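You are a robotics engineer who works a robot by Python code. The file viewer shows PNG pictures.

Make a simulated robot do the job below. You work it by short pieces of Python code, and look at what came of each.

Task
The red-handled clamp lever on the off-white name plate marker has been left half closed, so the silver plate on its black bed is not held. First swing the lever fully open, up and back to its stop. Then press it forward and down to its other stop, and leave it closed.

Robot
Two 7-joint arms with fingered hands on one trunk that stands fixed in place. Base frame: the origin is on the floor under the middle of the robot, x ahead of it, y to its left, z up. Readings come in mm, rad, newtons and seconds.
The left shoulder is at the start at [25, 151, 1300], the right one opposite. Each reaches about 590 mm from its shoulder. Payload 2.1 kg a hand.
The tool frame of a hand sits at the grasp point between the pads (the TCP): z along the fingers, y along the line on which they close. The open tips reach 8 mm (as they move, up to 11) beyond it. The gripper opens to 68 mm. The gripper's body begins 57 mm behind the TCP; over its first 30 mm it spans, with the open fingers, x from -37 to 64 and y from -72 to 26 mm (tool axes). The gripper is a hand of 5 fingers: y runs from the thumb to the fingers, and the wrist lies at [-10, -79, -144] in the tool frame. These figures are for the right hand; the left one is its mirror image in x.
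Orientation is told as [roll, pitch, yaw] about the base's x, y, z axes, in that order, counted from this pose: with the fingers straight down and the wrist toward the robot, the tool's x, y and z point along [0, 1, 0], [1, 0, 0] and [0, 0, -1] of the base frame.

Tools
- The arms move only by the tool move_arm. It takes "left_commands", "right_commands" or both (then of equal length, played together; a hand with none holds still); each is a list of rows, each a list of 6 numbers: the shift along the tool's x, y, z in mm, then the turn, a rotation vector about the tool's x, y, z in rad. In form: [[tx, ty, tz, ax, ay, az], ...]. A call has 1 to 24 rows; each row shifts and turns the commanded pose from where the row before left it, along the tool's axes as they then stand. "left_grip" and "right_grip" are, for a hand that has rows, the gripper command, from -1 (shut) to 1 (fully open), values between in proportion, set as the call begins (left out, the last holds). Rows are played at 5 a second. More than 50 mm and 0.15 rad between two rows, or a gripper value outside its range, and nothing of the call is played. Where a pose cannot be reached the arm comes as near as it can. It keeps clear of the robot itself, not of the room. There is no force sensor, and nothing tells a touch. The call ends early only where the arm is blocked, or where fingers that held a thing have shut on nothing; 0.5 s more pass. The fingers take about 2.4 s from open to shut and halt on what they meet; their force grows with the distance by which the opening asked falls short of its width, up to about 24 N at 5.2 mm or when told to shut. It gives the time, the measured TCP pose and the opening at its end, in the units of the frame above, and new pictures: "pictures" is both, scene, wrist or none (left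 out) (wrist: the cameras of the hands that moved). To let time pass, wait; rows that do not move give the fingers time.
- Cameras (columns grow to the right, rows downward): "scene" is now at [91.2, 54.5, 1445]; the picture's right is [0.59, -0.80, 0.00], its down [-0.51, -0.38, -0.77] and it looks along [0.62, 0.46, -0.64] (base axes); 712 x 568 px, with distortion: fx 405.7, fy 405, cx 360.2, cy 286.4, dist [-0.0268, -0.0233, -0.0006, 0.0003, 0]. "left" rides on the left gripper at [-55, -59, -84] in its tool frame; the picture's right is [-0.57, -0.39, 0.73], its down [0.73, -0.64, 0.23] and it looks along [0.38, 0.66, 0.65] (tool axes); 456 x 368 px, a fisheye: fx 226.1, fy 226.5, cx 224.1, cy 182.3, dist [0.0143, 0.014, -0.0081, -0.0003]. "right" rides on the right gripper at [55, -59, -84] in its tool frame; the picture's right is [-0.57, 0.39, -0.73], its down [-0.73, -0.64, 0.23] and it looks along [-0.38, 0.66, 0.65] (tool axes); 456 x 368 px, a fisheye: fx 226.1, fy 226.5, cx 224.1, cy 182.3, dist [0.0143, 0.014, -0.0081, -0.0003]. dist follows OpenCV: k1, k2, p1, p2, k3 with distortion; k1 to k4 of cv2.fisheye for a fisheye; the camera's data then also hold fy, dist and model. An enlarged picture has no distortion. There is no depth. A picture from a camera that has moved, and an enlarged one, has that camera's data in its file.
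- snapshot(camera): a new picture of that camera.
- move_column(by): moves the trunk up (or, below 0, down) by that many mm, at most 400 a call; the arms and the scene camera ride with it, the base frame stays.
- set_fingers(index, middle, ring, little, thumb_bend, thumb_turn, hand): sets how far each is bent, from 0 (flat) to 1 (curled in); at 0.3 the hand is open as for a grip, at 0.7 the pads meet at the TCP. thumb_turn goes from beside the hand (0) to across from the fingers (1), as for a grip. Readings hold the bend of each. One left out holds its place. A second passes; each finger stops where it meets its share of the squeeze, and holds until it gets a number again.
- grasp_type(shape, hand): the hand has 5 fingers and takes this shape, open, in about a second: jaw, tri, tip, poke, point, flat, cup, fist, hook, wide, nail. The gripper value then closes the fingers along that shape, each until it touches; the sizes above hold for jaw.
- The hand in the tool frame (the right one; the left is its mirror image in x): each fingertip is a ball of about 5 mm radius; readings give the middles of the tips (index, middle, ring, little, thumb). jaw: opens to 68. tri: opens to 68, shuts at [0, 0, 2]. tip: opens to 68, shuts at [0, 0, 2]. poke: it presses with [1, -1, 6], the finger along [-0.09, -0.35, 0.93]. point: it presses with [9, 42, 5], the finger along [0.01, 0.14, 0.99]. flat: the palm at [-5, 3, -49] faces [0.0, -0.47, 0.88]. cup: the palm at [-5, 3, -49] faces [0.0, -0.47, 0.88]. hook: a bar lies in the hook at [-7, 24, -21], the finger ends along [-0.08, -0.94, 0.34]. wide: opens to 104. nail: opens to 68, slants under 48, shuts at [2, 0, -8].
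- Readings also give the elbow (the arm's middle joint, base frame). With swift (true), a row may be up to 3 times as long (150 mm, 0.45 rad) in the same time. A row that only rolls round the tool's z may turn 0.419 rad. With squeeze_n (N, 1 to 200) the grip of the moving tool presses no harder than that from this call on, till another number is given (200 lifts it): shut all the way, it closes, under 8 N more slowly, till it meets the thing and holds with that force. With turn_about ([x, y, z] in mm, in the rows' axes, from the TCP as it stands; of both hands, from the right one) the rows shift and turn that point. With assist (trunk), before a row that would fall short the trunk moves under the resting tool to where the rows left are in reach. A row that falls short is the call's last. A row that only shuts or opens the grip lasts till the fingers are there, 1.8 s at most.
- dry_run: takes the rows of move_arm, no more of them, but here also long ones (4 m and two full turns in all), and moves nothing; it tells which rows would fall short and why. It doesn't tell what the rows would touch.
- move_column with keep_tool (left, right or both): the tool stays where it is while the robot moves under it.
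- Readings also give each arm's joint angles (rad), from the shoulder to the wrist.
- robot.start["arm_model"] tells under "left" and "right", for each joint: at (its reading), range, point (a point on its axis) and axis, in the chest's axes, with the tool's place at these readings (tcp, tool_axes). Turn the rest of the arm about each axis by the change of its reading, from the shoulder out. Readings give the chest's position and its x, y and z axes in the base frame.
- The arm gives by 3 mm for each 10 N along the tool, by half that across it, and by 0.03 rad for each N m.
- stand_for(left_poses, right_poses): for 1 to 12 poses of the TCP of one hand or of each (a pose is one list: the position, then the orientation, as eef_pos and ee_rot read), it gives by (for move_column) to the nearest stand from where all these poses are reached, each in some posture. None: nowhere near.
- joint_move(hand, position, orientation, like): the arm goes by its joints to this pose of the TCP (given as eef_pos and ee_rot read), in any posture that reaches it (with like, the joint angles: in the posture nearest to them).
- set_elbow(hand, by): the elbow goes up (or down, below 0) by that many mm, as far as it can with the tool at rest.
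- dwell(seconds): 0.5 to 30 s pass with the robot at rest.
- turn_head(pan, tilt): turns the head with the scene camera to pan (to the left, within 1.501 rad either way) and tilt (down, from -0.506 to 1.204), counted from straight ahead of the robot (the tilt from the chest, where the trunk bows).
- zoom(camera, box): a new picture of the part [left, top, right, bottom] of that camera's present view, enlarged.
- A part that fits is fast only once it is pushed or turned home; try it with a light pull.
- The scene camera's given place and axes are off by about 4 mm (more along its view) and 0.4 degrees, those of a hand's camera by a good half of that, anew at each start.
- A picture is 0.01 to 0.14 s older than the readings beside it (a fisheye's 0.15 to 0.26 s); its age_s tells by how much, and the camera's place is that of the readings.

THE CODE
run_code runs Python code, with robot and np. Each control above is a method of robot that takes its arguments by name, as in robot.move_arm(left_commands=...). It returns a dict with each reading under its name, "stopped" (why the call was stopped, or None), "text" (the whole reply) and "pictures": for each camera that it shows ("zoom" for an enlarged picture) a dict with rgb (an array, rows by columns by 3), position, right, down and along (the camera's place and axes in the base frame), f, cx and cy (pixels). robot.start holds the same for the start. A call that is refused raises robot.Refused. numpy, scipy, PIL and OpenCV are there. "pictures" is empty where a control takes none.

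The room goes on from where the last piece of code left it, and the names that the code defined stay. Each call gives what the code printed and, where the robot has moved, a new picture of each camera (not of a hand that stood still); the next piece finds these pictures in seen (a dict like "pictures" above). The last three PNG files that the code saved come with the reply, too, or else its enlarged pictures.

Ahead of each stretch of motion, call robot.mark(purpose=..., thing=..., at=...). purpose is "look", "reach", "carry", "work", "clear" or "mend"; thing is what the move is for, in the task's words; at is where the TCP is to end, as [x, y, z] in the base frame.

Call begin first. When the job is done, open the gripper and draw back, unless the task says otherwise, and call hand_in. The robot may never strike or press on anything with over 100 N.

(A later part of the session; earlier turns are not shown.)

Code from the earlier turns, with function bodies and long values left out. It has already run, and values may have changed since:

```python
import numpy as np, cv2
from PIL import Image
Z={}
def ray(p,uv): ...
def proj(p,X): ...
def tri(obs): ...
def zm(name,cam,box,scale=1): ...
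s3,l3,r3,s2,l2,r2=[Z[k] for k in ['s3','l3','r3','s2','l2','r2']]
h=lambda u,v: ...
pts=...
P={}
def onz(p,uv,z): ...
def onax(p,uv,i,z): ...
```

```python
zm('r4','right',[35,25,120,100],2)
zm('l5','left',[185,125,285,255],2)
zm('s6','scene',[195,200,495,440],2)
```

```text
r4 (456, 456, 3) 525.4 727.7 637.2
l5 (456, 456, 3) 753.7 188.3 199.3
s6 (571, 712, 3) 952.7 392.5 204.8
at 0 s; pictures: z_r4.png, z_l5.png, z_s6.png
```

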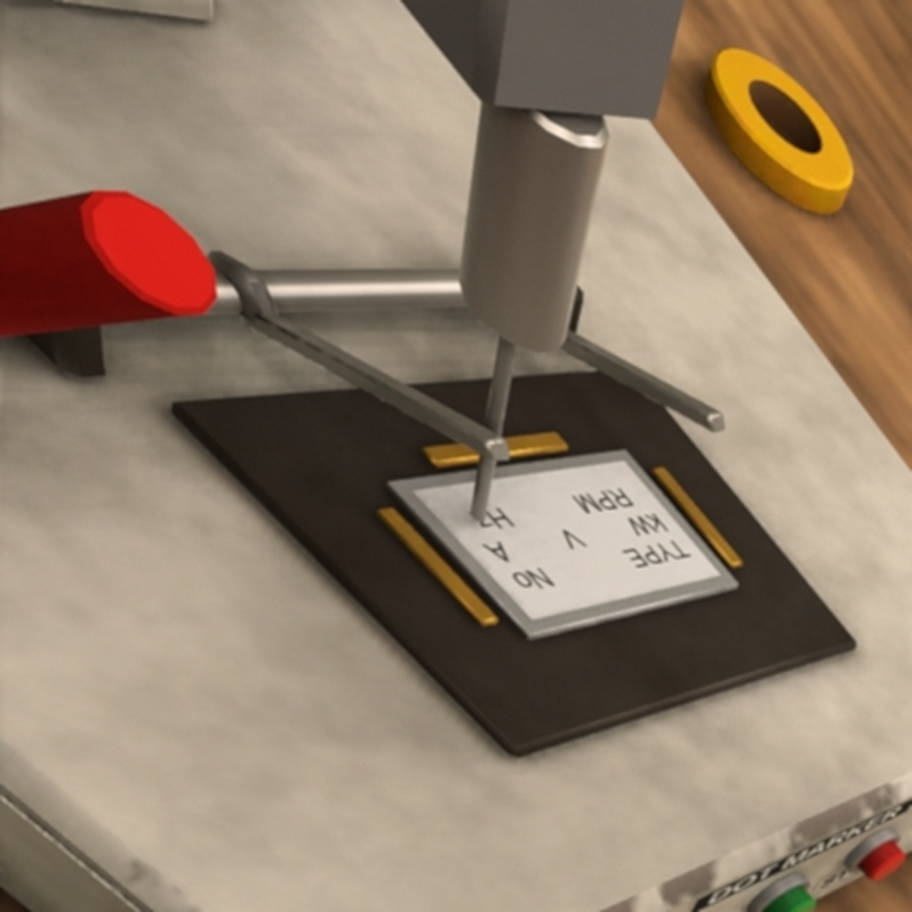

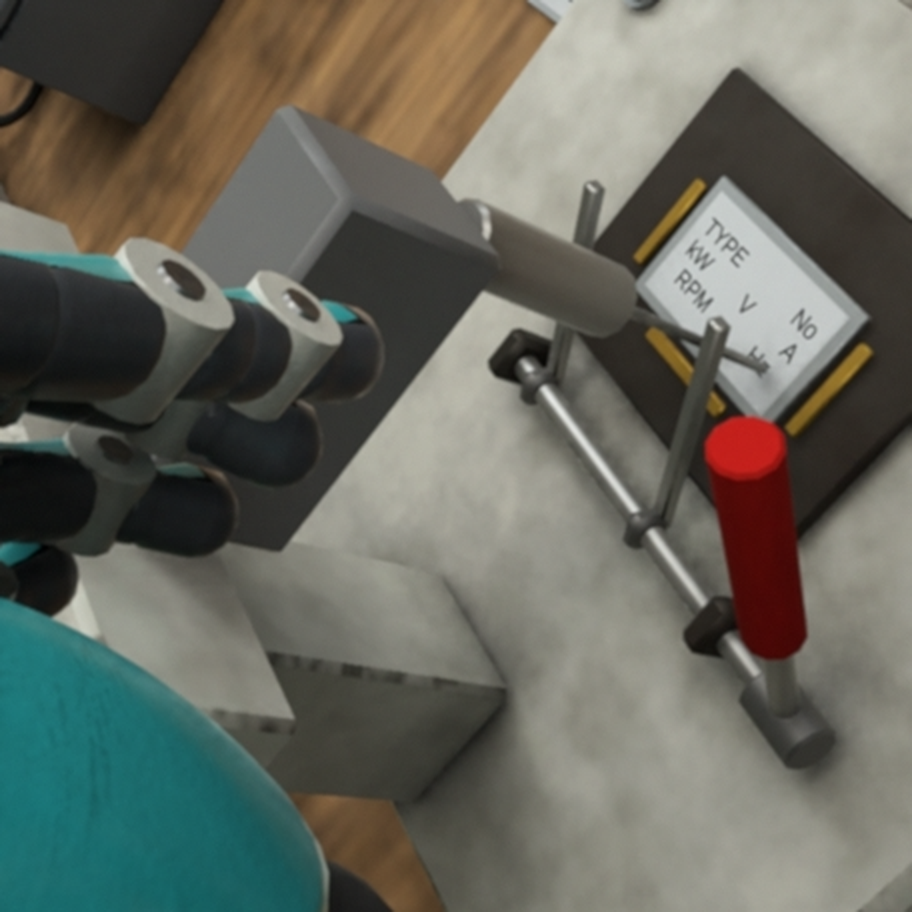

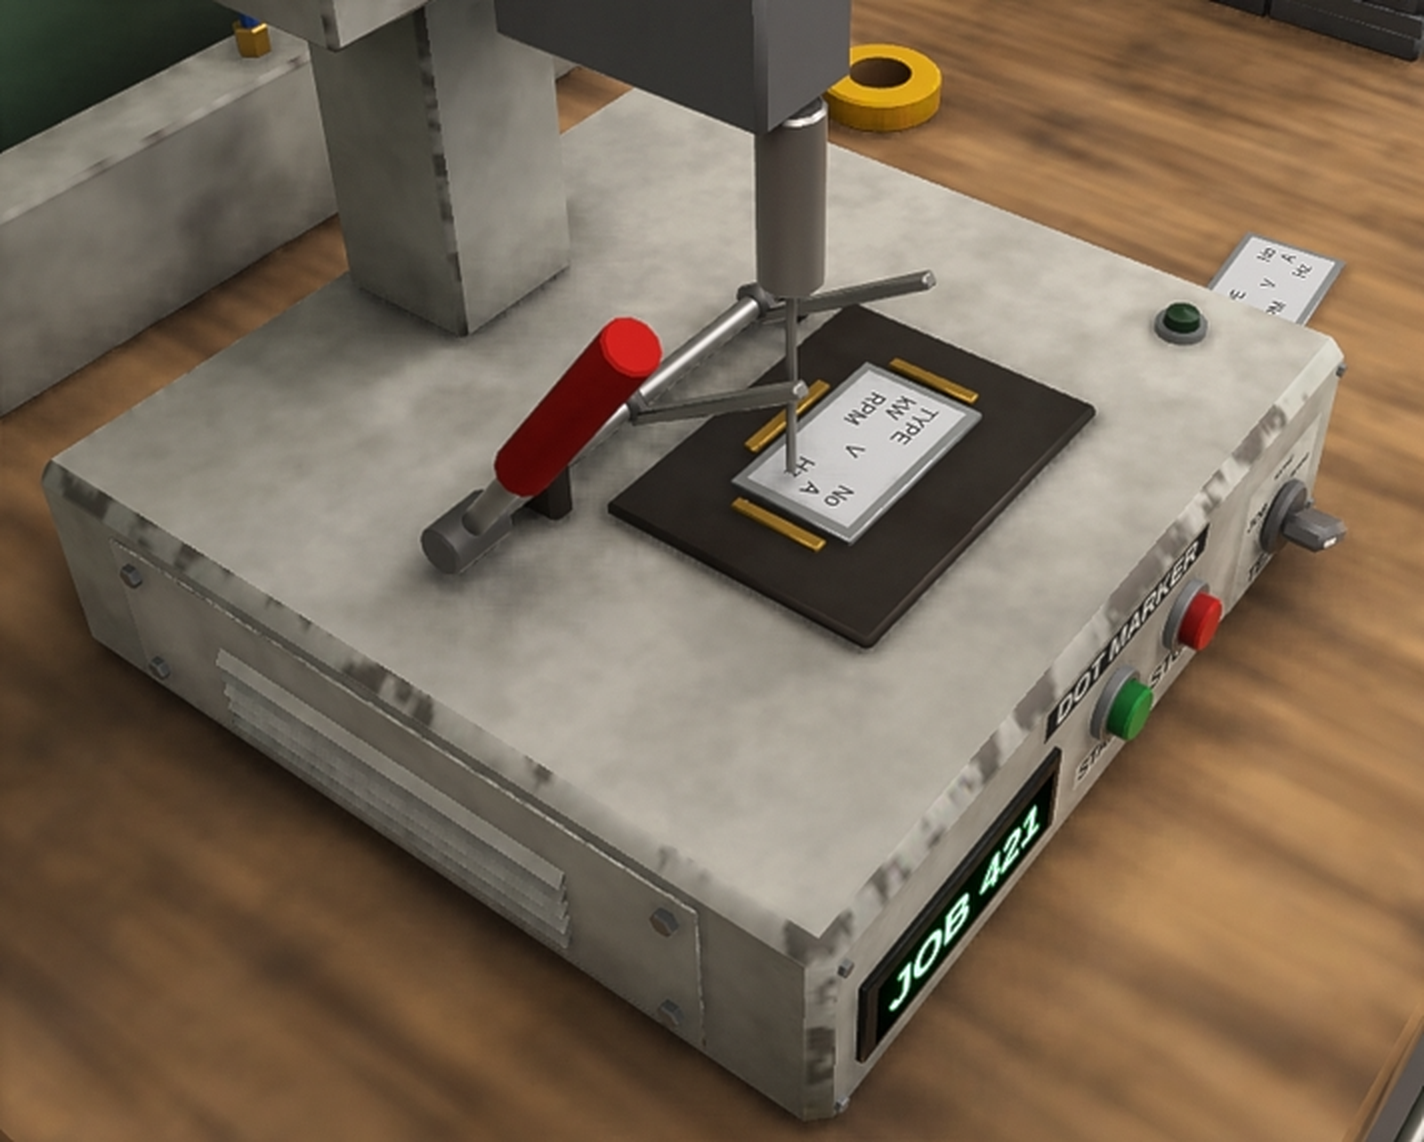

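```python
from scipy.optimize import least_squares
from scipy.spatial.transform import Rotation as Rot
s4,s5,s6,l4,l5,r4=[Z[k] for k in ['s4','s5','s6','l4','l5','r4']]
for k,p in Z.items(): p['cam']={'s':'scene','l':'left','r':'right'}[k[0]]
# machine frame: yaw about (420,445)
V0=dict(yaw=0,x1=514,x2=600,y1=340,y2=388,zp=962,xb1=477,xb2=640,yb1=305,yb2=420,zb=958,
 xh=409,ys=442,zs=975,xc1=516,xc2=600,ya=362,za=1017,xl=423,yt=356,zt=1099,
 xg1=486,xg2=531,yg=356,zg1=1196,zg2=1130,ygb=470,xg3=484,yg3=354,xcol=523,xcol2=585,ycol=543,zd=952,xst=526,yst=374,zst=966,
 xd1=365,xd2=740,yd1=250,yd2=620,xv=555,yv=360,xla=690,yla=280,zla=965,xbe1=420,xbe2=650,ybe=470,zbe1=1210,zbe2=1150,ybe2=530)
OBS=[
(('x1','y1','zp'),[(s5,h(695,728)),(l4,h(586,473)),(r4,h(537,621))],1),
(('x2','y1','zp'),[(s5,h(971,464)),(l4,h(421,307)),(r4,h(719,577))],1),
(('x2','y2','zp'),[(s5,h(743,362)),(l4,h(318,430)),(r4,h(624,463))],1),
(('x1','y2','zp'),[(s5,h(462,612)),(l4,h(472,600)),(r4,h(411,490))],1),
(('xv','yv','zp'),[(s5,h(694,540)),(l4,h(444,468)),(r4,h(566,531))],1),
(('xb1','yb1','zb'),[(s5,h(741,988)),(l4,h(797,463)),(r4,h(517,750))],2),
(('xb2','yb1','zb'),[(s5,h(1269,447)),(l4,h(439,144)),(r4,h(855,642))],2),
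(('xb1','yb2','zb'),[(s5,h(137,676)),(r4,h(173,404))],2),
(('xh','ys','zs'),[(s3,h(163,950)),(l3,h(680,822)),(r3,h(342,755))],1),
(('xc1','ys','zs'),[(s3,h(757,507)),(l3,h(362,405)),(r3,h(616,748))],3),
(('xc2','ys','zs'),[(s3,h(1128,196)),(l3,h(168,138))],3),
(('xc1','ya','za'),[(s5,h(586,409)),(l4,h(416,482)),(r4,h(499,450))],1),
(('xc2','ya','za'),[(s5,h(886,151)),(l4,h(251,301)),(r4,h(716,421))],1),
(('xl','yt','zt'),[(s3,h(752,321)),(l3,h(553,251)),(r4,h(153,252))],1),
(('xg1','yg','zg1'),[(s4,h(1113,670)),(l5,h(337,198)),(r3,h(778,476))],2),
(('xg2','yg','zg1'),[(s4,h(1260,574)),(l5,h(280,108)),(r3,h(873,498))],2),
(('xg3','yg3','zg2'),[(s4,h(1114,975)),(l5,h(500,265)),(r4,h(489,104))],3),
(('xg3','ygb','zg2'),[(s4,h(651,795)),(l5,h(281,551)),(r3,h(457,260))],3),
(('xcol','ycol','zd'),[(s3,h(245,297)),(l3,h(108,715)),(r3,h(445,570))],3),
(('xcol2','ycol','zd'),[(s3,h(562,78)),(r3,h(597,589)),(l5,h(442,576))],3),
(('xst','yst','zst'),[(s3,h(1232,702)),(l3,h(592,105)),(r4,h(480,514))],2),
(('xd1','yd1','zd'),[(s6,h(820,933))],3),
(('xd2','yd1','zd'),[(s6,h(1331,338))],3),
(('xd1','yd2','zd'),[(s6,h(54,458))],3),
(('xla','yla','zla'),[(s6,h(1183,313)),(l4,h(310,27))],3),
(('xbe1','ybe','zbe1'),[(s4,h(311,512))],2),
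(('xbe2','ybe','zbe1'),[(s4,h(1147,129))],2),
(('xbe2','ybe2','zbe1'),[(s4,h(950,83))],2),
(('xbe1','ybe2','zbe1'),[(s4,h(98,435))],2),
(('xbe1','ybe','zbe2'),[(s4,h(363,828)),(l5,h(294,724))],6),
]
CAMS=['scene','left','right']
def corr(p,e):
    A=np.stack([p['right'],p['down'],p['along']],1).astype(float)
    q=dict(p);q['position']=np.array(p['position'])+A@e[:3]
    B=A@Rot.from_rotvec(e[3:]).as_matrix()
    q['right'],q['down'],q['along']=B.T
    return q
def m2b(V,xyz):
    c,s_=np.cos(V['yaw']),np.sin(V['yaw']);x,y,z=xyz
    return np.array([420+c*(x-420)-s_*(y-445),445+s_*(x-420)+c*(y-445),z])
FIX=[]
def fit():
    keys=list(V0)
    def un(x):
        return dict(zip(keys,x[18:])),{c:x[6*i:6*i+6] for i,c in enumerate(CAMS)}
    def res(x):
        V,E=un(x);out=[]
        for c in CAMS:
            k=1 if c=='scene' else .6
            out+=list(E[c][:3]/(np.array([2.5,2.5,4])*k))+list(E[c][3:]/(0.005*k))
        for nm,ob,w in OBS:
            X=m2b(V,nm(V) if callable(nm) else [V[n] for n in nm])
            for p,uv in ob:
                q=corr(p,E[p['cam']]);o,d=ray(q,uv)
                out+=list(np.cross(X-o,d)/(0.35*w))
        for X,p,uv,sg in FIX:
            q=corr(p,E[p['cam']]);o,d=ray(q,uv);out+=list(np.cross(X-o,d)/sg)
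        return np.array(out)
    x0=np.r_[np.zeros(18),[V0[k] for k in keys]]
    so=least_squares(res,x0,x_scale='jac',loss='soft_l1',f_scale=2)
    C=np.linalg.pinv(so.jac.T@so.jac);sd=np.sqrt(np.diag(C))
    V,E=un(so.x);SV,SE=un(sd)
    print('cost',so.cost,len(so.fun))
    for c in CAMS: print(c,np.round(E[c][:3],1),np.round(np.degrees(E[c][3:]),2))
    print({k:(round(float(V[k]),3 if k=='yaw' or k.startswith('th') else 1),round(float(SV[k]),3 if k=='yaw' or k.startswith('th') else 1)) for k in keys})
    return V,E
V,E=fit()
```

```text
cost 38.76965300195982 234
scene [ 0.6 -0.9  2. ] [-0.07 -0.12 -0.04]
left [ 0.8  0.  -2.6] [0.18 0.1  0.18]
right [-0.3 -0.8  0.2] [ 0.24 -0.01 -0.02]
{'yaw': (0.003, 0.003), 'x1': (509.8, 5.6), 'x2': (589.0, 6.8), 'y1': (336.8, 3.2), 'y2': (382.7, 3.9), 'zp': (970.3, 7.6), 'xb1': (469.4, 5.0), 'xb2': (625.1, 7.5), 'yb1': (300.5, 2.7), 'yb2': (416.7, 4.5), 'zb': (968.2, 7.7), 'xh': (405.9, 3.9), 'ys': (438.8, 4.6), 'zs': (980.4, 7.4), 'xc1': (508.5, 5.4), 'xc2': (590.3, 6.7), 'ya': (357.7, 3.4), 'za': (1025.1, 6.6), 'xl': (418.1, 3.8), 'yt': (352.7, 3.0), 'zt': (1104.3, 5.0), 'xg1': (493.9, 4.9), 'xg2': (534.8, 5.6), 'yg': (362.8, 3.2), 'zg1': (1193.2, 3.9), 'zg2': (1133.0, 5.1), 'ygb': (474.8, 5.3), 'xg3': (495.6, 5.3), 'yg3': (363.5, 3.5), 'xcol': (517.6, 6.5), 'xcol2': (582.5, 7.7), 'ycol': (536.2, 7.2), 'zd': (962.0, 8.9), 'xst': (518.8, 5.9), 'yst': (368.9, 3.8), 'zst': (975.6, 7.8), 'xd1': (368.0, 4.2), 'xd2': (729.8, 10.9), 'yd1': (247.3, 2.6), 'yd2': (610.0, 8.9), 'xv': (546.0, 6.1), 'yv': (363.0, 3.6), 'xla': (696.8, 9.9), 'yla': (299.3, 3.1), 'zla': (971.0, 8.7), 'xbe1': (432.0, 8.0), 'xbe2': (664.0, 13.7), 'ybe': (481.6, 9.8), 'zbe1': (1210.3, 6.1), 'zbe2': (1151.9, 8.7), 'ybe2': (534.6, 11.2)}
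at 0 s; pictures: none, as the robot has not moved
```

```python
R0=np.array([[0,1,0],[1,0,0],[0,0,-1]],float).T
def r2R(rpy): return Rot.from_euler('xyz',rpy).as_matrix()@R0
def R2r(R): return Rot.from_matrix(R@R0.T).as_euler('xyz')
def pose(rd,hand='left'): return np.array(rd[hand+'_eef_pos'],float),r2R(rd[hand+'_ee_rot'])
def rows(start,poses):
    p,R=start;out=[]
    for q,S in poses:
        out.append([float(a) for a in np.r_[R.T@(q-p),Rot.from_matrix(R.T@S).as_rotvec()]]);p,R=q,S
    return out
H=np.array([418.1,438.8,980.4]);AL=np.radians(28);RG=125;DEEP=5
def lev(th,back=0,al=None,r=None):
    al=AL if al is None else al; r=RG if r is None else r
    t=np.radians(th);er=np.array([0,-np.cos(t),np.sin(t)]);et=np.array([0,np.sin(t),np.cos(t)]);X=np.array([1.,0,0])
    R=np.stack([-er,np.sin(al)*X+np.cos(al)*et,np.cos(al)*X-np.sin(al)*et],1)
    return H+r*er+(DEEP-back)*R[:,2],R
cur=pose(robot.start)
plan=[lev(55,70),lev(55)]+[lev(t) for t in [65,75,85,95,105,115,100,85,70,55,40,30,20,15]]+[lev(20,70)]
d=robot.dry_run(left_commands=rows(cur,plan));print(d['text'])
d=robot.stand_for(left_poses=[list(map(float,np.r_[p,R2r(R)])) for p,R in [lev(55,70),lev(55),lev(90),lev(115),lev(35),lev(15),lev(20,70)]]);print(d['text'])
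```

```text
left hand would fall short: row 7, 8, 9 (row 7: the arm is stretched; short by 24.0 mm and 0.175 rad; another posture of the arm reaches the last pose; with assist the robot looks for a place from which the rows are in reach)
left fingertips at the last pose, as now bent (base frame): [[379.0, 338.0, 1084.0], [380.0, 349.0, 1080.0], [377.0, 359.0, 1078.0], [366.0, 370.0, 1078.0], [342.0, 319.0, 1019.0]]
by: -200.0
at 0 s; pictures: scene
```

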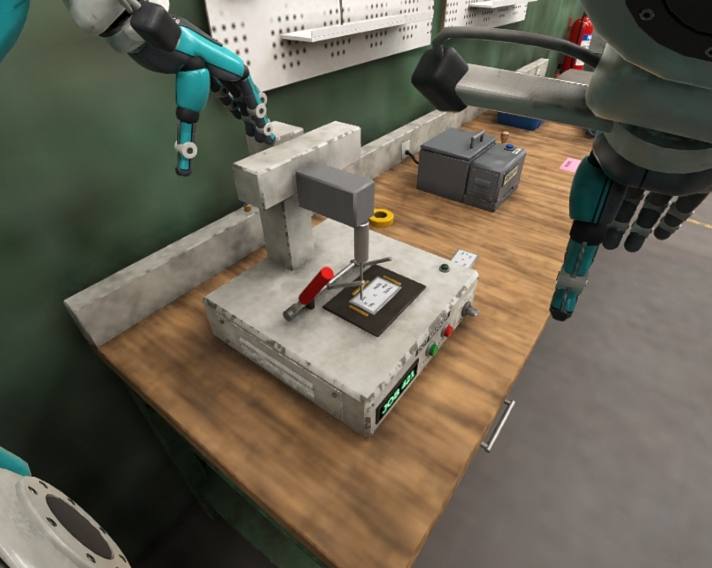

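```python
AM=robot.start['arm_model']['left']
at=np.array(AM['at']);rng=np.array(AM['range']);PT=np.array(AM['point']);AX=np.array(AM['axis'])
def fk(q,cp,cA):
    R=np.eye(3);t=np.zeros(3);J=[]
    for i in range(7):
        J.append(R@PT[i]+t)
        Ri=Rot.from_rotvec(AX[i]*(q[i]-at[i])).as_matrix()
        t=t+R@(PT[i]-Ri@PT[i]);R=R@Ri
    C=np.array(cA).T
    return cp+C@(R@np.array(AM['tcp'])+t),C@R@np.array(AM['tool_axes']).T,[cp+C@j for j in J]
def ik(q0,T,cp,cA):
    def f(q):
        p,R,_=fk(q,cp,cA)
        return np.r_[p-T[0],200*Rot.from_matrix(R.T@T[1]).as_rotvec(),1.0*(q-q0)]
    so=least_squares(f,np.clip(q0,rng[:,0]+1e-3,rng[:,1]-1e-3),bounds=(rng[:,0],rng[:,1]));return so.x,np.linalg.norm(so.fun[:6])
def interp(A,B,n):
    rv=Rot.from_matrix(A[1].T@B[1]).as_rotvec()
    return [(A[0]+(B[0]-A[0])*k/n,A[1]@Rot.from_rotvec(rv*k/n).as_matrix()) for k in range(1,n+1)]
cA=robot.start['chest axes']
for dz in [-150,-200]:
    cp=np.array(robot.start['chest position'])+[0,0,dz]
    q=np.array(robot.start['left_joint angles']);c=(cur[0]+[0,0,dz],cur[1])
    print(dz)
    for T in interp(c,lev(55,70),10): q,e=ik(q,T,cp,cA)
    for t in [55,70,85,100,115,125,100,80,60,45,30,15]:
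        q,e=ik(q,lev(t),cp,cA);J=fk(q,cp,cA)[2];print(t,np.round(q,2),round(e,1),np.round(J[3]),np.round(J[5]))
sc=robot.start['pictures']['scene']
print('table z',onax(corr(s6,E['scene']),h(815,1120),0,362))
for uv in [(98,348),(405,567),(548,320),(65,302)]: print(onz(sc,uv,872))
```

```text
-150
55 [ 0.4   0.44  0.6   1.61  1.01 -0.69  0.28] 0.0 [116. 258. 979.] [ 258.  369. 1072.]
70 [ 0.5   0.49  0.66  1.5   1.01 -0.79  0.49] 0.0 [129. 269. 994.] [ 258.  395. 1087.]
85 [ 0.6   0.56  0.7   1.33  1.03 -0.86  0.64] 0.0 [ 139.  281. 1013.] [ 258.  424. 1095.]
100 [ 0.72  0.64  0.73  1.1   1.07 -0.91  0.75] 0.0 [ 146.  296. 1035.] [ 258.  454. 1095.]
115 [ 0.87  0.74  0.75  0.75  1.12 -0.93  0.77] 0.0 [ 151.  312. 1065.] [ 258.  483. 1087.]
125 [ 1.14  0.89  0.74  0.25  1.14 -0.89  0.61] 1.9 [ 146.  332. 1112.] [ 258.  499. 1078.]
100 [ 0.74  0.61  0.77  1.1   1.03 -0.94  0.73] 0.0 [ 151.  292. 1035.] [ 258.  454. 1095.]
80 [ 0.59  0.51  0.72  1.39  1.   -0.87  0.57] 0.0 [ 141.  273. 1006.] [ 258.  414. 1093.]
60 [ 0.45  0.43  0.64  1.58  1.   -0.75  0.33] 0.0 [124. 258. 984.] [ 258.  377. 1078.]
45 [ 0.34  0.41  0.57  1.66  1.03 -0.63  0.1 ] 0.0 [107. 251. 971.] [ 258.  354. 1058.]
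30 [ 0.23  0.42  0.47  1.68  1.14 -0.47 -0.2 ] 0.0 [ 88. 252. 964.] [ 258.  337. 1034.]
15 [ 0.16  0.41  0.4   1.64  1.38 -0.37 -0.7 ] 0.0 [ 77. 249. 959.] [ 258.  326. 1006.]
-200
55 [ 0.46  0.58  0.52  1.67  0.89 -0.75  0.56] 0.0 [121. 282. 950.] [ 258.  369. 1072.]
70 [ 0.58  0.62  0.57  1.54  0.92 -0.85  0.72] 0.0 [134. 289. 966.] [ 258.  395. 1087.]
85 [ 0.69  0.66  0.6   1.37  0.96 -0.91  0.84] 0.0 [143. 298. 984.] [ 258.  424. 1095.]
100 [ 0.81  0.72  0.63  1.14  1.   -0.96  0.93] 0.0 [ 150.  307. 1005.] [ 258.  454. 1095.]
115 [ 0.96  0.79  0.63  0.83  1.04 -0.97  0.97] 0.0 [ 153.  318. 1032.] [ 258.  483. 1087.]
125 [ 1.15  0.87  0.62  0.49  1.06 -0.96  0.91] 0.0 [ 152.  329. 1063.] [ 258.  501. 1078.]
100 [ 0.82  0.71  0.64  1.14  0.98 -0.97  0.92] 0.0 [ 152.  306. 1006.] [ 258.  454. 1095.]
80 [ 0.66  0.63  0.6   1.43  0.93 -0.91  0.79] 0.0 [143. 293. 978.] [ 258.  414. 1093.]
60 [ 0.51  0.58  0.54  1.64  0.89 -0.8   0.6 ] 0.0 [127. 283. 955.] [ 258.  377. 1078.]
45 [ 0.39  0.57  0.48  1.73  0.87 -0.67  0.43] 0.0 [110. 279. 941.] [ 258.  354. 1058.]
30 [ 0.26  0.59  0.4   1.78  0.87 -0.51  0.24] 0.0 [ 91. 281. 934.] [ 258.  337. 1034.]
15 [ 0.15  0.66  0.28  1.77  0.86 -0.3   0.08] 0.0 [ 71. 292. 936.] [ 258.  326. 1006.]
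table z [362.         243.69071282 871.0984514 ]
[202.40729092 755.56770285 872.        ]
[247.03057345 102.02706679 872.        ]
[785.87066938  96.24857514 872.        ]
[223.78507976 945.58400628 872.        ]
at 0 s; pictures: none, as the robot has not moved
```

```python
robot.mark(purpose='reach',thing='red-handled clamp lever',at=[274,313,1160])
rd=robot.move_column(by=-170);print(rd['text'])
```

```text
time: 2.6
left_eef_pos: [272.1, 311.9, 1161.2]
left_ee_rot: [0.0, 0.002, -0.001]
left_grip_width: 67.4
left_shape: jaw
left_bend: [0.3, 0.3, 0.3, 0.3, 0.3, 0.97]
left_fingertips: [[-4.0, 38.0, 2.9], [7.8, 38.6, 3.3], [18.1, 38.9, 0.1], [27.3, 37.3, -11.4], [0.4, -38.7, 0.8]]
left_joint angles: [0.517, 1.709, 0.319, 1.881, 1.731, -1.635, 0.349]
left_elbow: [42.2, 367.3, 1173.9]
right_eef_pos: [293.7, 59.6, 1149.9]
right_ee_rot: [-0.001, 0.001, -0.002]
right_grip_width: 67.7
right_shape: jaw
right_bend: [0.3, 0.3, 0.3, 0.3, 0.3, 0.97]
right_fingertips: [[3.9, 38.6, 1.8], [-6.6, 39.4, 3.2], [-18.0, 39.5, 0.5], [-28.2, 37.1, -11.7], [-0.3, -39.2, 1.5]]
right_joint angles: [2.196, 0.112, -1.347, 1.728, -1.634, 1.796, -1.543]
right_elbow: [218.9, -149.4, 1248.9]
trunk travel left (down, up): [-369.0, 534.0]
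chest position: [20.8, 3.5, 1130.5]
chest axes: [[0.9969, -0.0002, -0.0783], [0.0, 1.0, -0.002], [0.0783, 0.002, 0.9969]]
head pan, tilt: [0.637, 0.689]
at 3 s; pictures: scene, right, left
```

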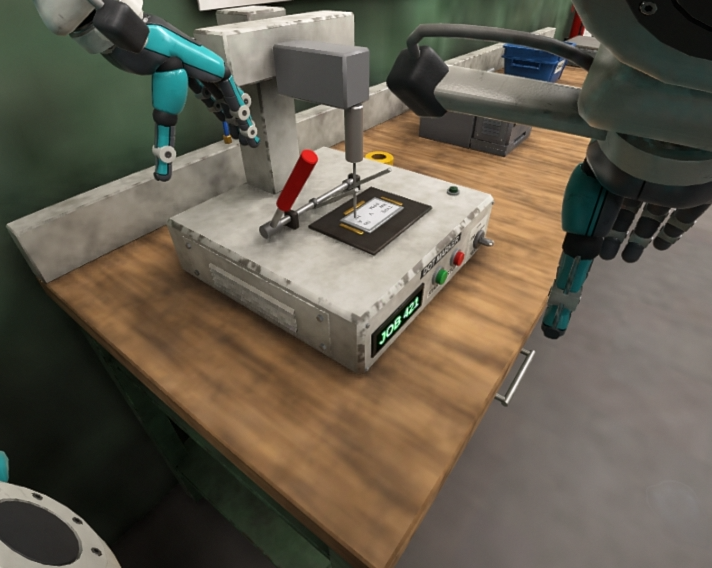

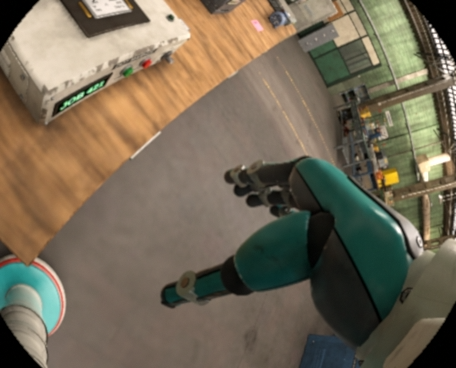

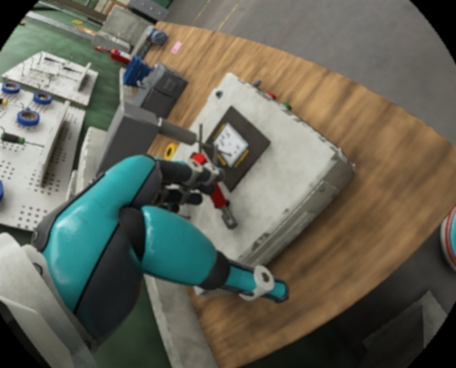

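```python
zm('s7','scene',[250,135,400,255],2)
zm('l7','left',[165,110,290,235],2)
zm('s8','scene',[185,0,385,160],2)
```

```text
s7 (571, 712, 3) 1911.7 523.2 719.1
l7 (456, 456, 3) 777.7 214.8 265.3
s8 (571, 712, 3) 1369.6 618.7 999.3
at 3 s; pictures: z_s7.png, z_l7.png, z_s8.png
```

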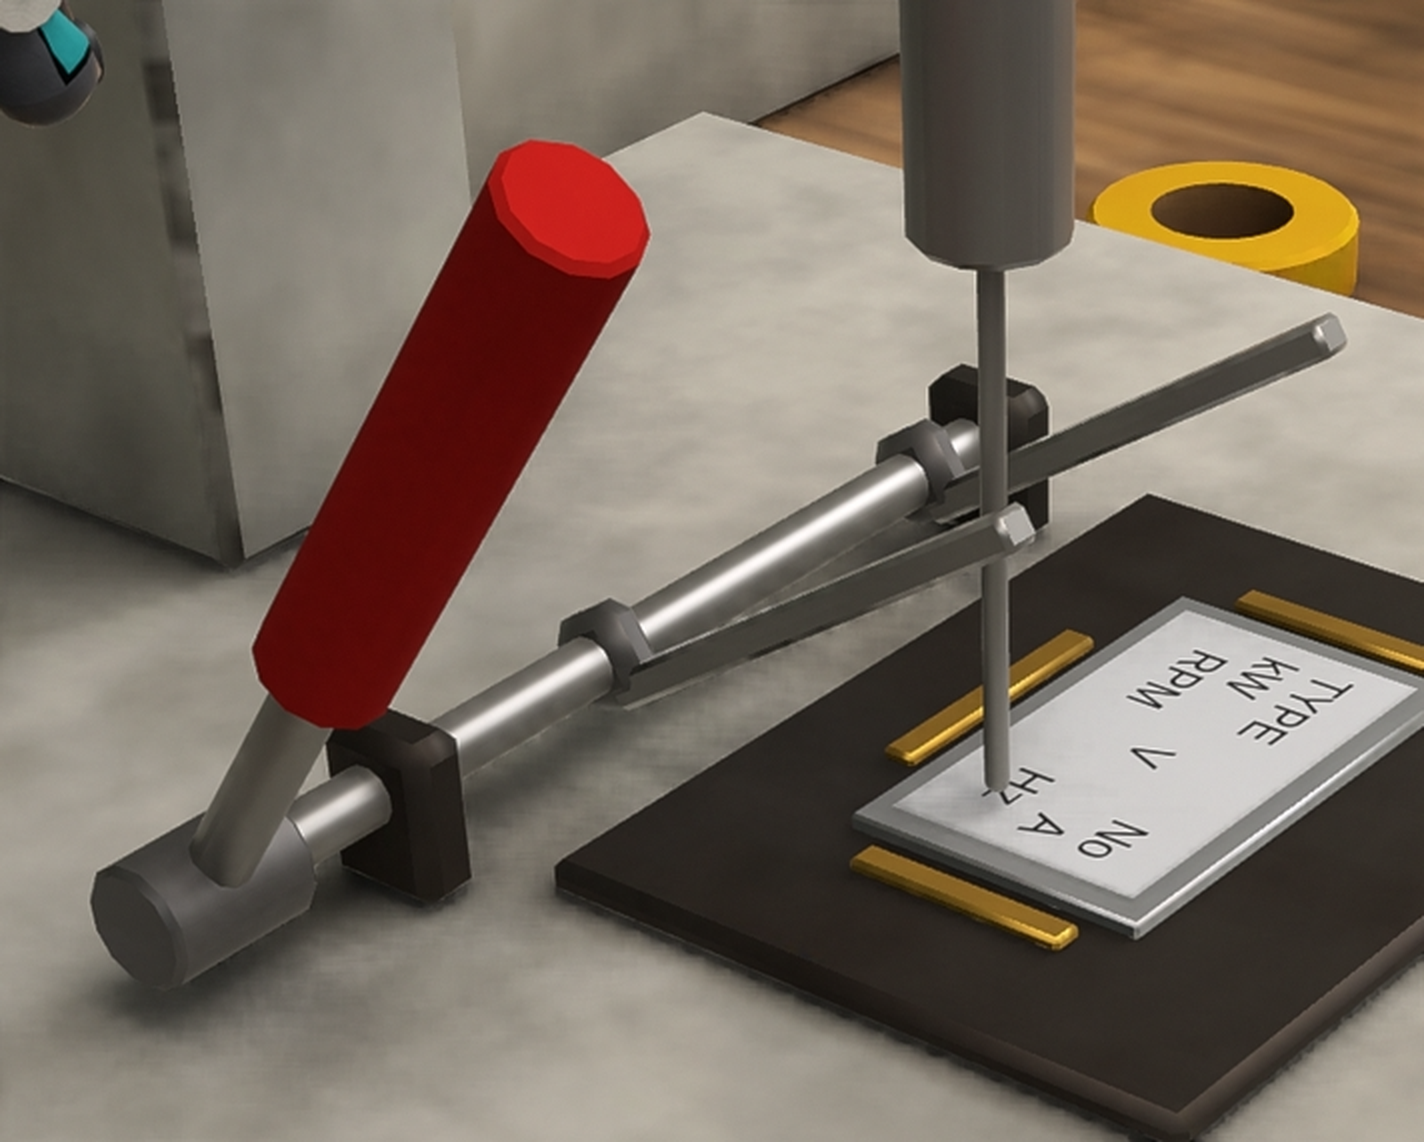

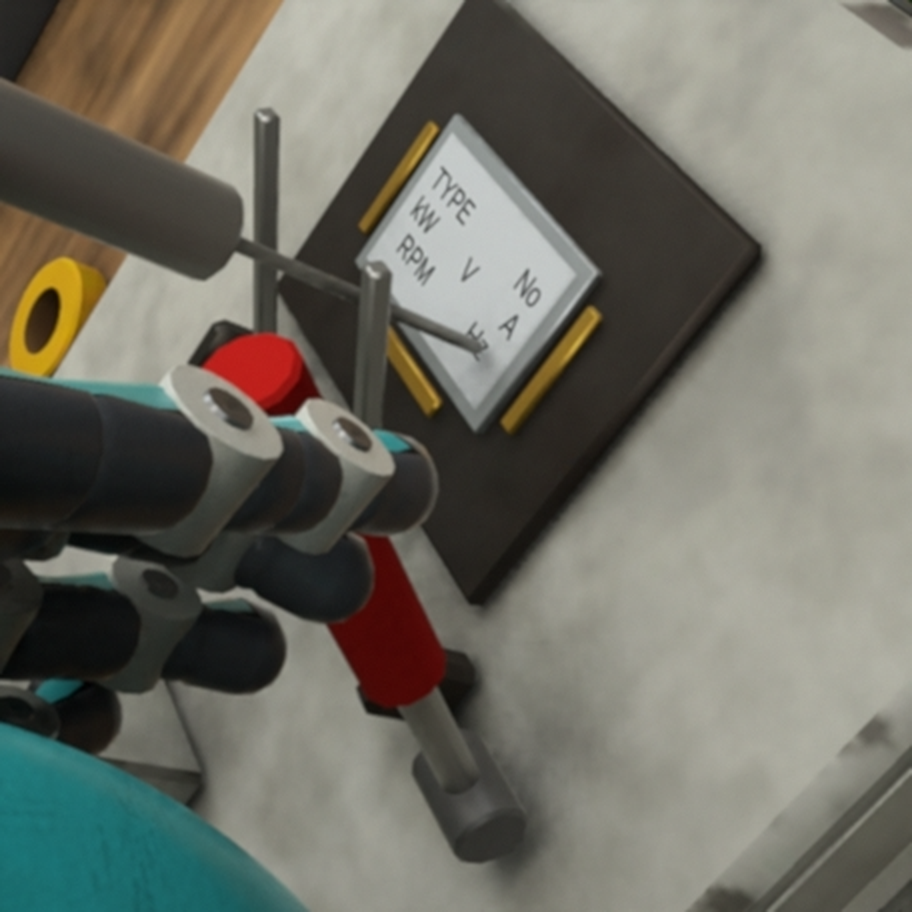

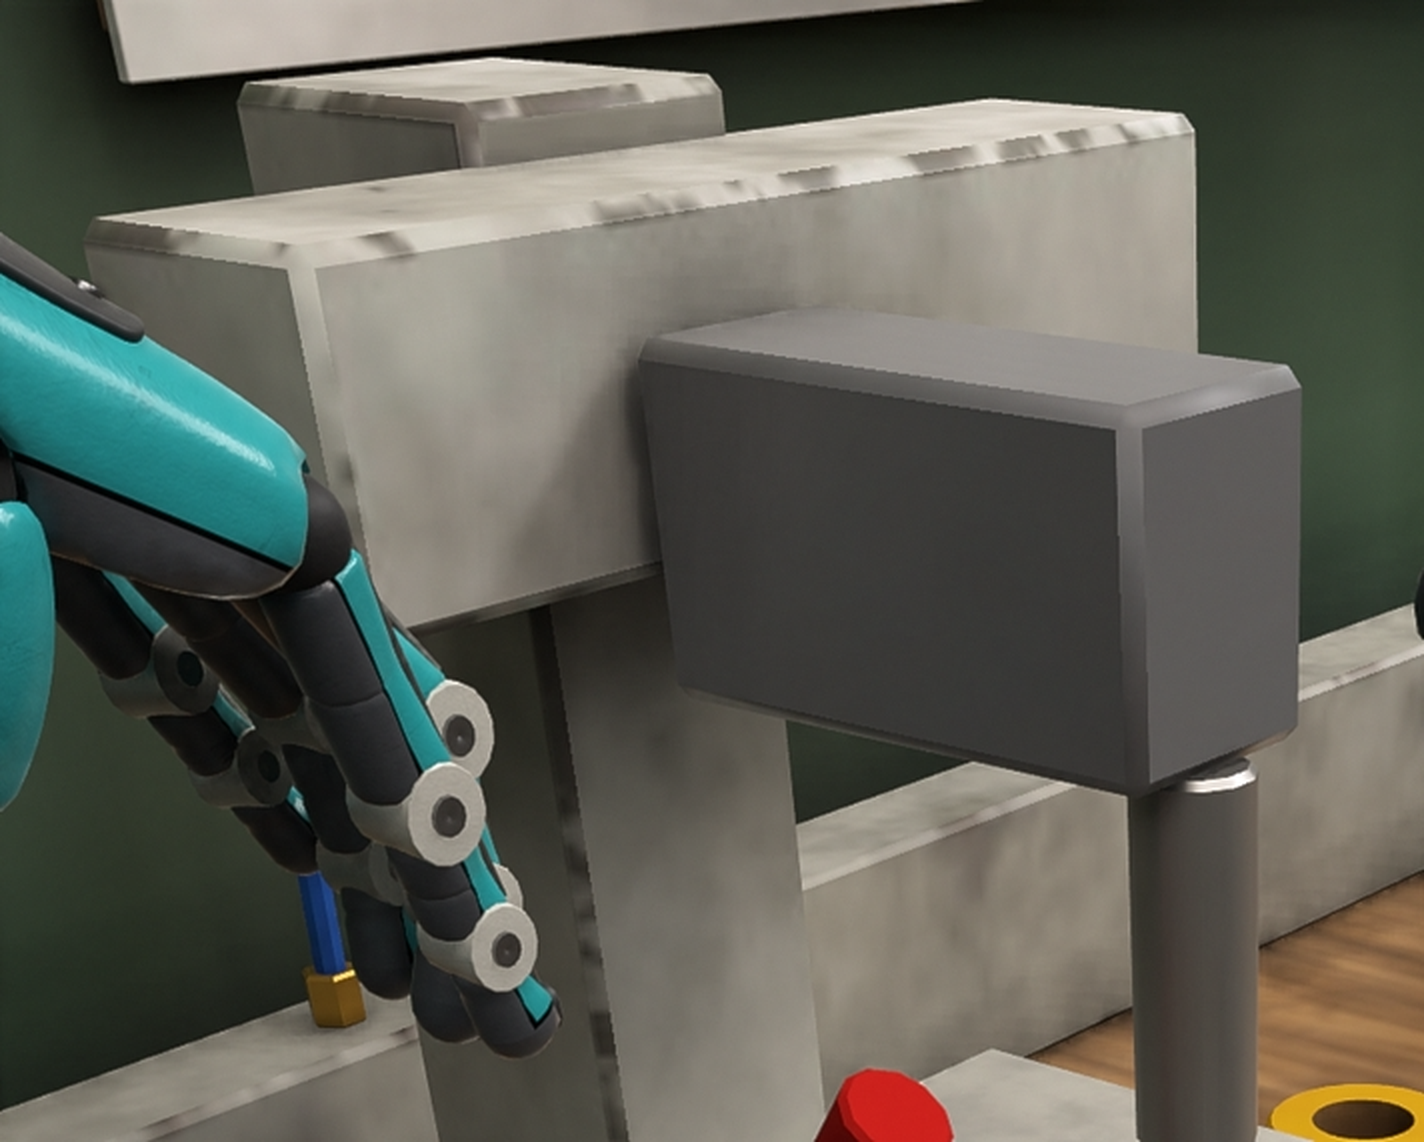

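```python
for k,p in Z.items(): p['cam']={'s':'scene','l':'left','r':'right'}[k[0]]
s7,l7,s8=Z['s7'],Z['l7'],Z['s8']
OBS+=[
(('x1','y1','zp'),[(s7,h(1135,899)),(l7,h(576,274))],1),
(('x2','y1','zp'),[(s7,h(1417,691)),(l7,h(455,132))],1),
(('x2','y2','zp'),[(s7,h(1186,611))],1),
(('x1','y2','zp'),[(s7,h(891,804)),(l7,h(475,409))],1),
(('xv','yv','zp'),[(s7,h(1132,745)),(l7,h(464,284))],1),
(('xh','ys','zs'),[(s7,h(133,927)),(l7,h(491,836))],1),
(('xc1','ys','zs'),[(s7,h(606,654))],3),
(('xc2','ys','zs'),[(s7,h(921,468))],3),
(('xc1','ya','za'),[(s7,h(1017,524)),(l7,h(376,268))],1),
(('xc2','ya','za'),[(s7,h(1331,331)),(l7,h(267,114))],1),
(('xl','yt','zt'),[(s7,h(574,203))],1),
(('xg1','yg','zg1'),[(s8,h(1128,406))],2),
(('xg2','yg','zg1'),[(s8,h(1286,365))],2),
(('xbe1','ybe','zbe1'),[(s8,h(300,245))],2),
(('xbe2','ybe','zbe1'),[(s8,h(1182,113))],2),
(('xbe2','ybe2','zbe1'),[(s8,h(988,98))],2),
(('xbe1','ybe2','zbe1'),[(s8,h(96,217))],2),
(('xcol','ycol','zd'),[(s7,h(235,569)),(l7,h(201,790))],3),
]
V,E=fit()
H=m2b(V,[V['xl'],V['ys'],V['zs']]);top=m2b(V,[V['xl'],V['yt'],V['zt']])
th0=np.degrees(np.arctan2(top[2]-H[2],H[1]-top[1]));RT=np.linalg.norm(top-H);print(H,top,th0,RT)
print('arm angle',np.degrees(np.arctan2(V['za']-V['zs'],V['ys']-V['ya'])),np.hypot(V['za']-V['zs'],V['ys']-V['ya']))
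cur=pose(rd)
plan=[lev(th0,60),lev(th0)]+[lev(t) for t in [65,75,85,95,105,115,120,100,85,70,55,40,30,20,15]]+[lev(20,70)]
d=robot.dry_run(left_commands=rows(cur,plan));print(d['text']);print(plan[0])
```

```text
cost 60.26271348550105 312
scene [1.1 0.8 1.6] [-0.06 -0.21  0.06]
left [-0.4  0.5 -2.4] [0.13 0.29 0.24]
right [-0.  -0.3  1.4] [ 0.22 -0.21 -0.03]
{'yaw': (0.001, 0.003), 'x1': (509.8, 1.7), 'x2': (589.0, 1.8), 'y1': (337.5, 1.4), 'y2': (383.7, 1.4), 'zp': (968.2, 1.4), 'xb1': (469.6, 2.0), 'xb2': (625.4, 2.5), 'yb1': (301.3, 1.5), 'yb2': (418.0, 1.9), 'zb': (965.8, 2.1), 'xh': (405.9, 1.6), 'ys': (440.4, 1.4), 'zs': (977.7, 1.5), 'xc1': (508.5, 1.7), 'xc2': (590.3, 1.8), 'ya': (358.3, 1.4), 'za': (1023.5, 1.4), 'xl': (419.7, 1.6), 'yt': (354.5, 1.4), 'zt': (1100.5, 1.5), 'xg1': (497.8, 1.9), 'xg2': (539.7, 2.0), 'yg': (365.8, 1.5), 'zg1': (1188.9, 1.5), 'zg2': (1130.3, 2.4), 'ygb': (477.2, 2.6), 'xg3': (497.0, 2.6), 'yg3': (365.0, 2.0), 'xcol': (517.8, 2.4), 'xcol2': (583.7, 2.6), 'ycol': (539.2, 2.4), 'zd': (958.5, 2.4), 'xst': (519.0, 2.5), 'yst': (369.9, 1.9), 'zst': (973.1, 2.8), 'xd1': (368.4, 2.1), 'xd2': (731.6, 3.6), 'yd1': (248.3, 1.7), 'yd2': (613.7, 3.1), 'xv': (546.0, 1.8), 'yv': (364.0, 1.4), 'xla': (697.0, 4.9), 'yla': (300.2, 1.9), 'zla': (968.8, 4.1), 'xbe1': (433.1, 1.9), 'xbe2': (665.5, 2.4), 'ybe': (483.5, 1.9), 'zbe1': (1208.4, 1.6), 'zbe2': (1149.7, 2.6), 'ybe2': (537.0, 2.0)}
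[419.73571474 440.36688798 977.67790668] [ 419.82983899  354.48646943 1100.54804961] 55.048271887266225 149.9083959412679
arm angle 29.175512945911976 94.01068839353967
every row is in reach
left fingertips at the last pose, as now bent (base frame): [[382.0, 341.0, 1080.0], [383.0, 352.0, 1077.0], [380.0, 362.0, 1074.0], [369.0, 373.0, 1074.0], [345.0, 322.0, 1015.0]]
(array([ 371.17359714,  389.91986884, 1094.92473604]), array([[-0.        ,  0.46947156,  0.88294759],
       [ 0.57288609,  0.72369474, -0.38479532],
       [-0.81963499,  0.5058284 , -0.26895373]]))
at 3 s; pictures: scene
```

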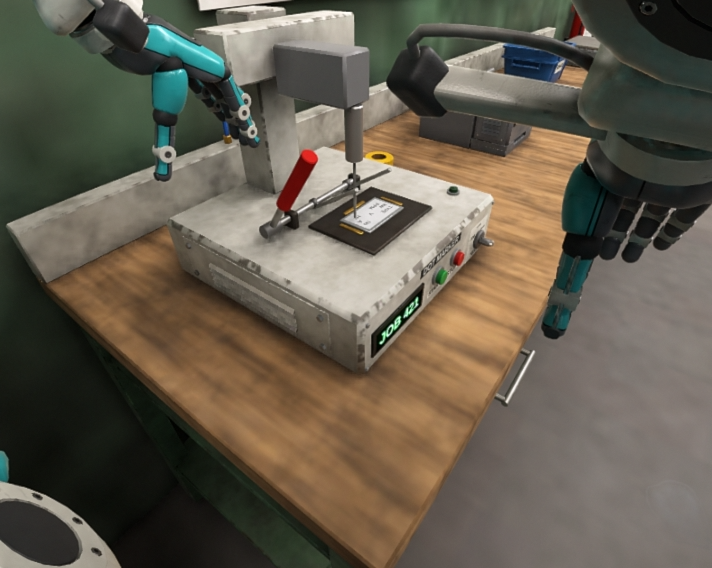

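```python
def ease(A,B,n):
    rv=Rot.from_matrix(A[1].T@B[1]).as_rotvec()
    w=np.ones(n);w[0]=w[-1]=.5;f=np.cumsum(w)/w.sum()
    return [(A[0]+(B[0]-A[0])*k,A[1]@Rot.from_rotvec(rv*k).as_matrix()) for k in f]
pre=lev(th0,50)
path=ease(cur,pre,14);rw=rows(cur,path)
print(np.round(np.abs(rw).max(0),3),max(np.linalg.norm(x[3:]) for x in rw))
d=robot.dry_run(left_commands=rw);print(d['text'])
assert 'every row is in reach' in d['text']
robot.mark(purpose='reach',thing='red-handled clamp lever',at=[float(a) for a in lev(th0)[0]])
rd=robot.move_arm(left_commands=rw,left_grip=1);cmd=pre;print(rd['text'])
def err(rd,T):
    p,R=pose(rd);return np.round(T[1].T@(p-T[0]),2),np.round(Rot.from_matrix(T[1].T@R).as_rotvec(),4)
print(err(rd,cmd))
```

```text
[7.287 8.214 6.706 0.077 0.066 0.04 ] 0.10894450000049855
every row is in reach
left fingertips at the last pose, as now bent (base frame): [[399.0, 411.0, 1113.0], [401.0, 418.0, 1104.0], [398.0, 425.0, 1096.0], [386.0, 434.0, 1090.0], [362.0, 358.0, 1071.0]]
time: 6.5
left_eef_pos: [379.5, 386.7, 1092.7]
left_ee_rot: [-1.252, -0.531, 0.997]
left_grip_width: 67.7
left_shape: jaw
left_bend: [0.3, 0.3, 0.3, 0.3, 0.3, 0.97]
left_fingertips: [[-4.0, 38.0, 2.9], [7.8, 38.6, 3.3], [18.1, 38.9, 0.1], [27.9, 37.4, -13.0], [0.4, -38.7, 0.8]]
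left_joint angles: [0.468, 0.41, 0.883, 1.819, 1.012, -1.038, 0.293]
left_elbow: [123.0, 255.4, 957.4]
right_eef_pos: [293.6, 58.9, 1149.1]
right_ee_rot: [-0.001, 0.003, -0.002]
right_grip_width: 67.7
right_shape: jaw
right_bend: [0.3, 0.3, 0.3, 0.3, 0.3, 0.97]
right_fingertips: [[3.9, 38.6, 1.8], [-6.6, 39.4, 3.2], [-18.0, 39.5, 0.5], [-28.2, 37.1, -11.7], [-0.3, -39.2, 1.5]]
right_joint angles: [2.196, 0.108, -1.349, 1.73, -1.634, 1.794, -1.538]
right_elbow: [222.1, -149.8, 1248.1]
left joints allow a turn about the tool's z of: [1.745, -2.967]
trunk travel left (down, up): [-369.0, 534.0]
chest position: [20.5, 1.6, 1129.7]
chest axes: [[0.9969, -0.0002, -0.0789], [0.0, 1.0, -0.0018], [0.0789, 0.0018, 0.9969]]
head pan, tilt: [0.637, 0.689]
(array([-0.02,  0.45, -0.81]), array([-0.0016,  0.0026,  0.0002]))
at 6 s; pictures: scene, left
```

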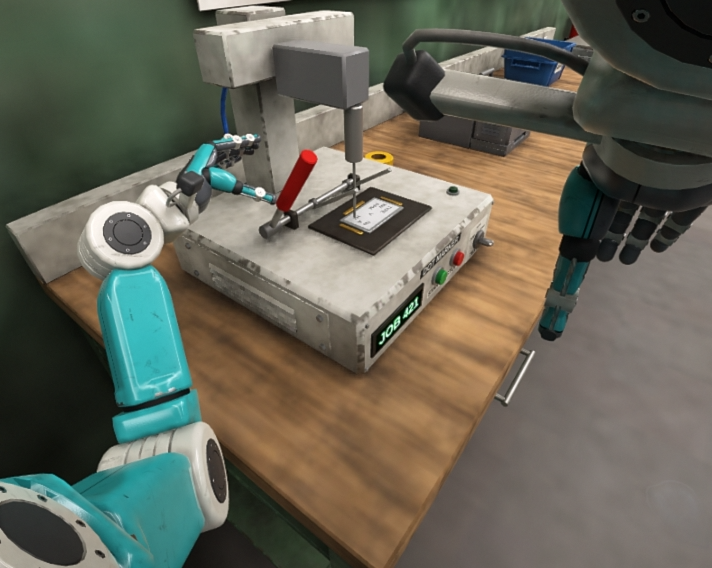

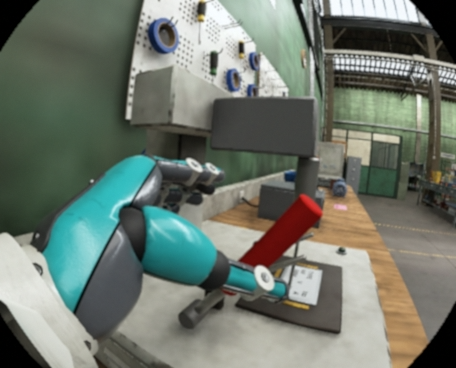

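```python
from PIL import ImageDraw
def er(th): t=np.radians(th);return np.array([0,-np.cos(t),np.sin(t)])
def armtip(th,i):
    a=np.degrees(np.arctan2(V['za']-V['zs'],V['ys']-V['ya']))+th-th0
    return m2b(V,np.array([V['xc%d'%i],V['ys'],V['zs']])+np.hypot(V['za']-V['zs'],V['ys']-V['ya'])*er(a))
def ov(name,cam,box,ths):
    p=robot.zoom(camera=cam,box=box)['pictures']['zoom'];p['cam']=cam;Z[name]=p
    q=corr(p,E[cam]);im=Image.fromarray(p['rgb']);im=im.resize((im.width*2,im.height*2),Image.LANCZOS);D=ImageDraw.Draw(im)
    def dot(X,c,t=''):
        u,v=proj(q,X)[0]*2+.5;D.ellipse([u-2,v-2,u+2,v+2],fill=c);D.text((u+5,v-5),t,fill=c)
    dot(m2b(V,[V['xh'],V['ys'],V['zs']]),'lime')
    for a in ['x1','x2']:
        for b in ['y1','y2']: dot(m2b(V,[V[a],V[b],V['zp']]),'blue')
    for t in ths:
        dot(H+RT*er(t),'yellow',str(round(t)))
        for i in (1,2): dot(armtip(t,i),'lime',str(round(t)))
    im.save(f'z_{name}.png')
ov('l9','left',[165,165,345,345],[th0])
```

```text
at 6 s; pictures: z_l9.png
```

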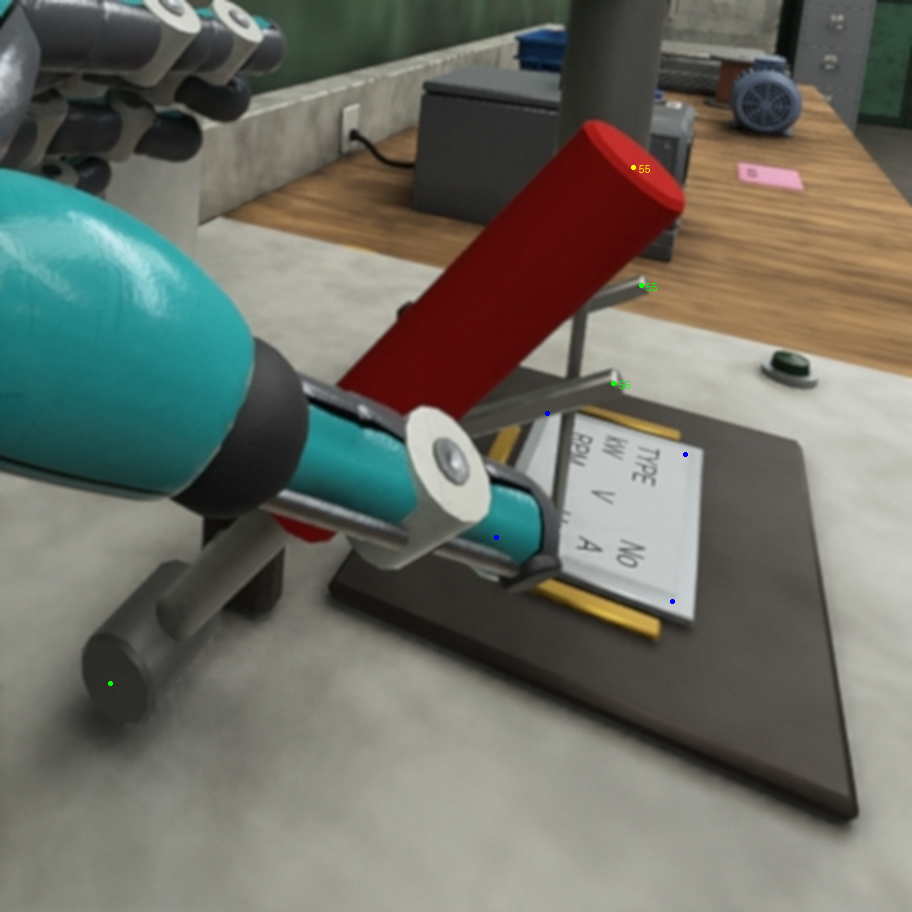

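```python
l9=Z['l9']
OBS+=[(('xh','ys','zs'),[(l9,h(112,680))],1),(('xl','yt','zt'),[(l9,h(639,162))],1),(('xc1','ya','za'),[(l9,h(620,379))],2),(('xc2','ya','za'),[(l9,h(646,283))],2),(('xb1','yb1','zb'),[(l9,h(853,810))],2),(('xv','yv','zp'),[(l9,h(592,491))],1)]
import io,contextlib
with contextlib.redirect_stdout(io.StringIO()): V,E=fit()
H=m2b(V,[V['xl'],V['ys'],V['zs']]);top=m2b(V,[V['xl'],V['yt'],V['zt']])
th0=np.degrees(np.arctan2(top[2]-H[2],H[1]-top[1]));RT=np.linalg.norm(top-H);print(H,top,th0,RT,V['yaw'])
path=[lev(th0,b) for b in [40,22,7,0]]
rw=rows(cmd,path)
robot.mark(purpose='reach',thing='red-handled clamp lever',at=[float(a) for a in path[-1][0]])
rd=robot.move_arm(left_commands=rw,left_grip=0.4);cmd=path[-1];print(rd['stopped'],err(rd,cmd),rd['left_grip_width'])
assert rd['stopped'] is None
rd=robot.move_arm(left_commands=[[0]*6],left_grip=-1)
def rep(rd):
    p,R=pose(rd);c=p-DEEP*R[:,2]-H
    print('t',rd['time'],rd['stopped'],'err',err(rd,cmd),'ang %.2f r %.1f x %.1f'%(np.degrees(np.arctan2(c[2],-c[1])),np.hypot(c[1],c[2]),c[0]),'w',rd['left_grip_width'],'\n ',rd['left_bend'],np.array(rd['left_fingertips']).tolist())
rep(rd)
ov('l10','left',[150,150,330,330],[th0])
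ov('s10','scene',[240,120,400,248],[th0])
```

```text
[419.817721   440.45310835 978.4735192 ] [ 419.71729172  354.40127967 1101.38554128] 55.003783632830256 150.04096932817075 -0.001167078435771378
None (array([ 2.  , -0.  , -2.64]), array([-0.0016,  0.0022, -0.0005])) 45.8
t 10.0 None err (array([ 1.71,  0.39, -1.04]), array([-0.0026,  0.0067,  0.0055])) ang 55.38 r 123.3 x -0.7 w 8.5 
  [0.65, 0.65, 0.64, 0.66, 0.6, 1.0] [[-4.0, 8.0, 3.2], [5.0, 8.9, 2.9], [18.6, 10.4, 0.1], [28.1, 8.8, -8.1], [-0.8, -11.9, 1.2]]
at 10 s; pictures: scene, left, z_l10.png, z_s10.png
```

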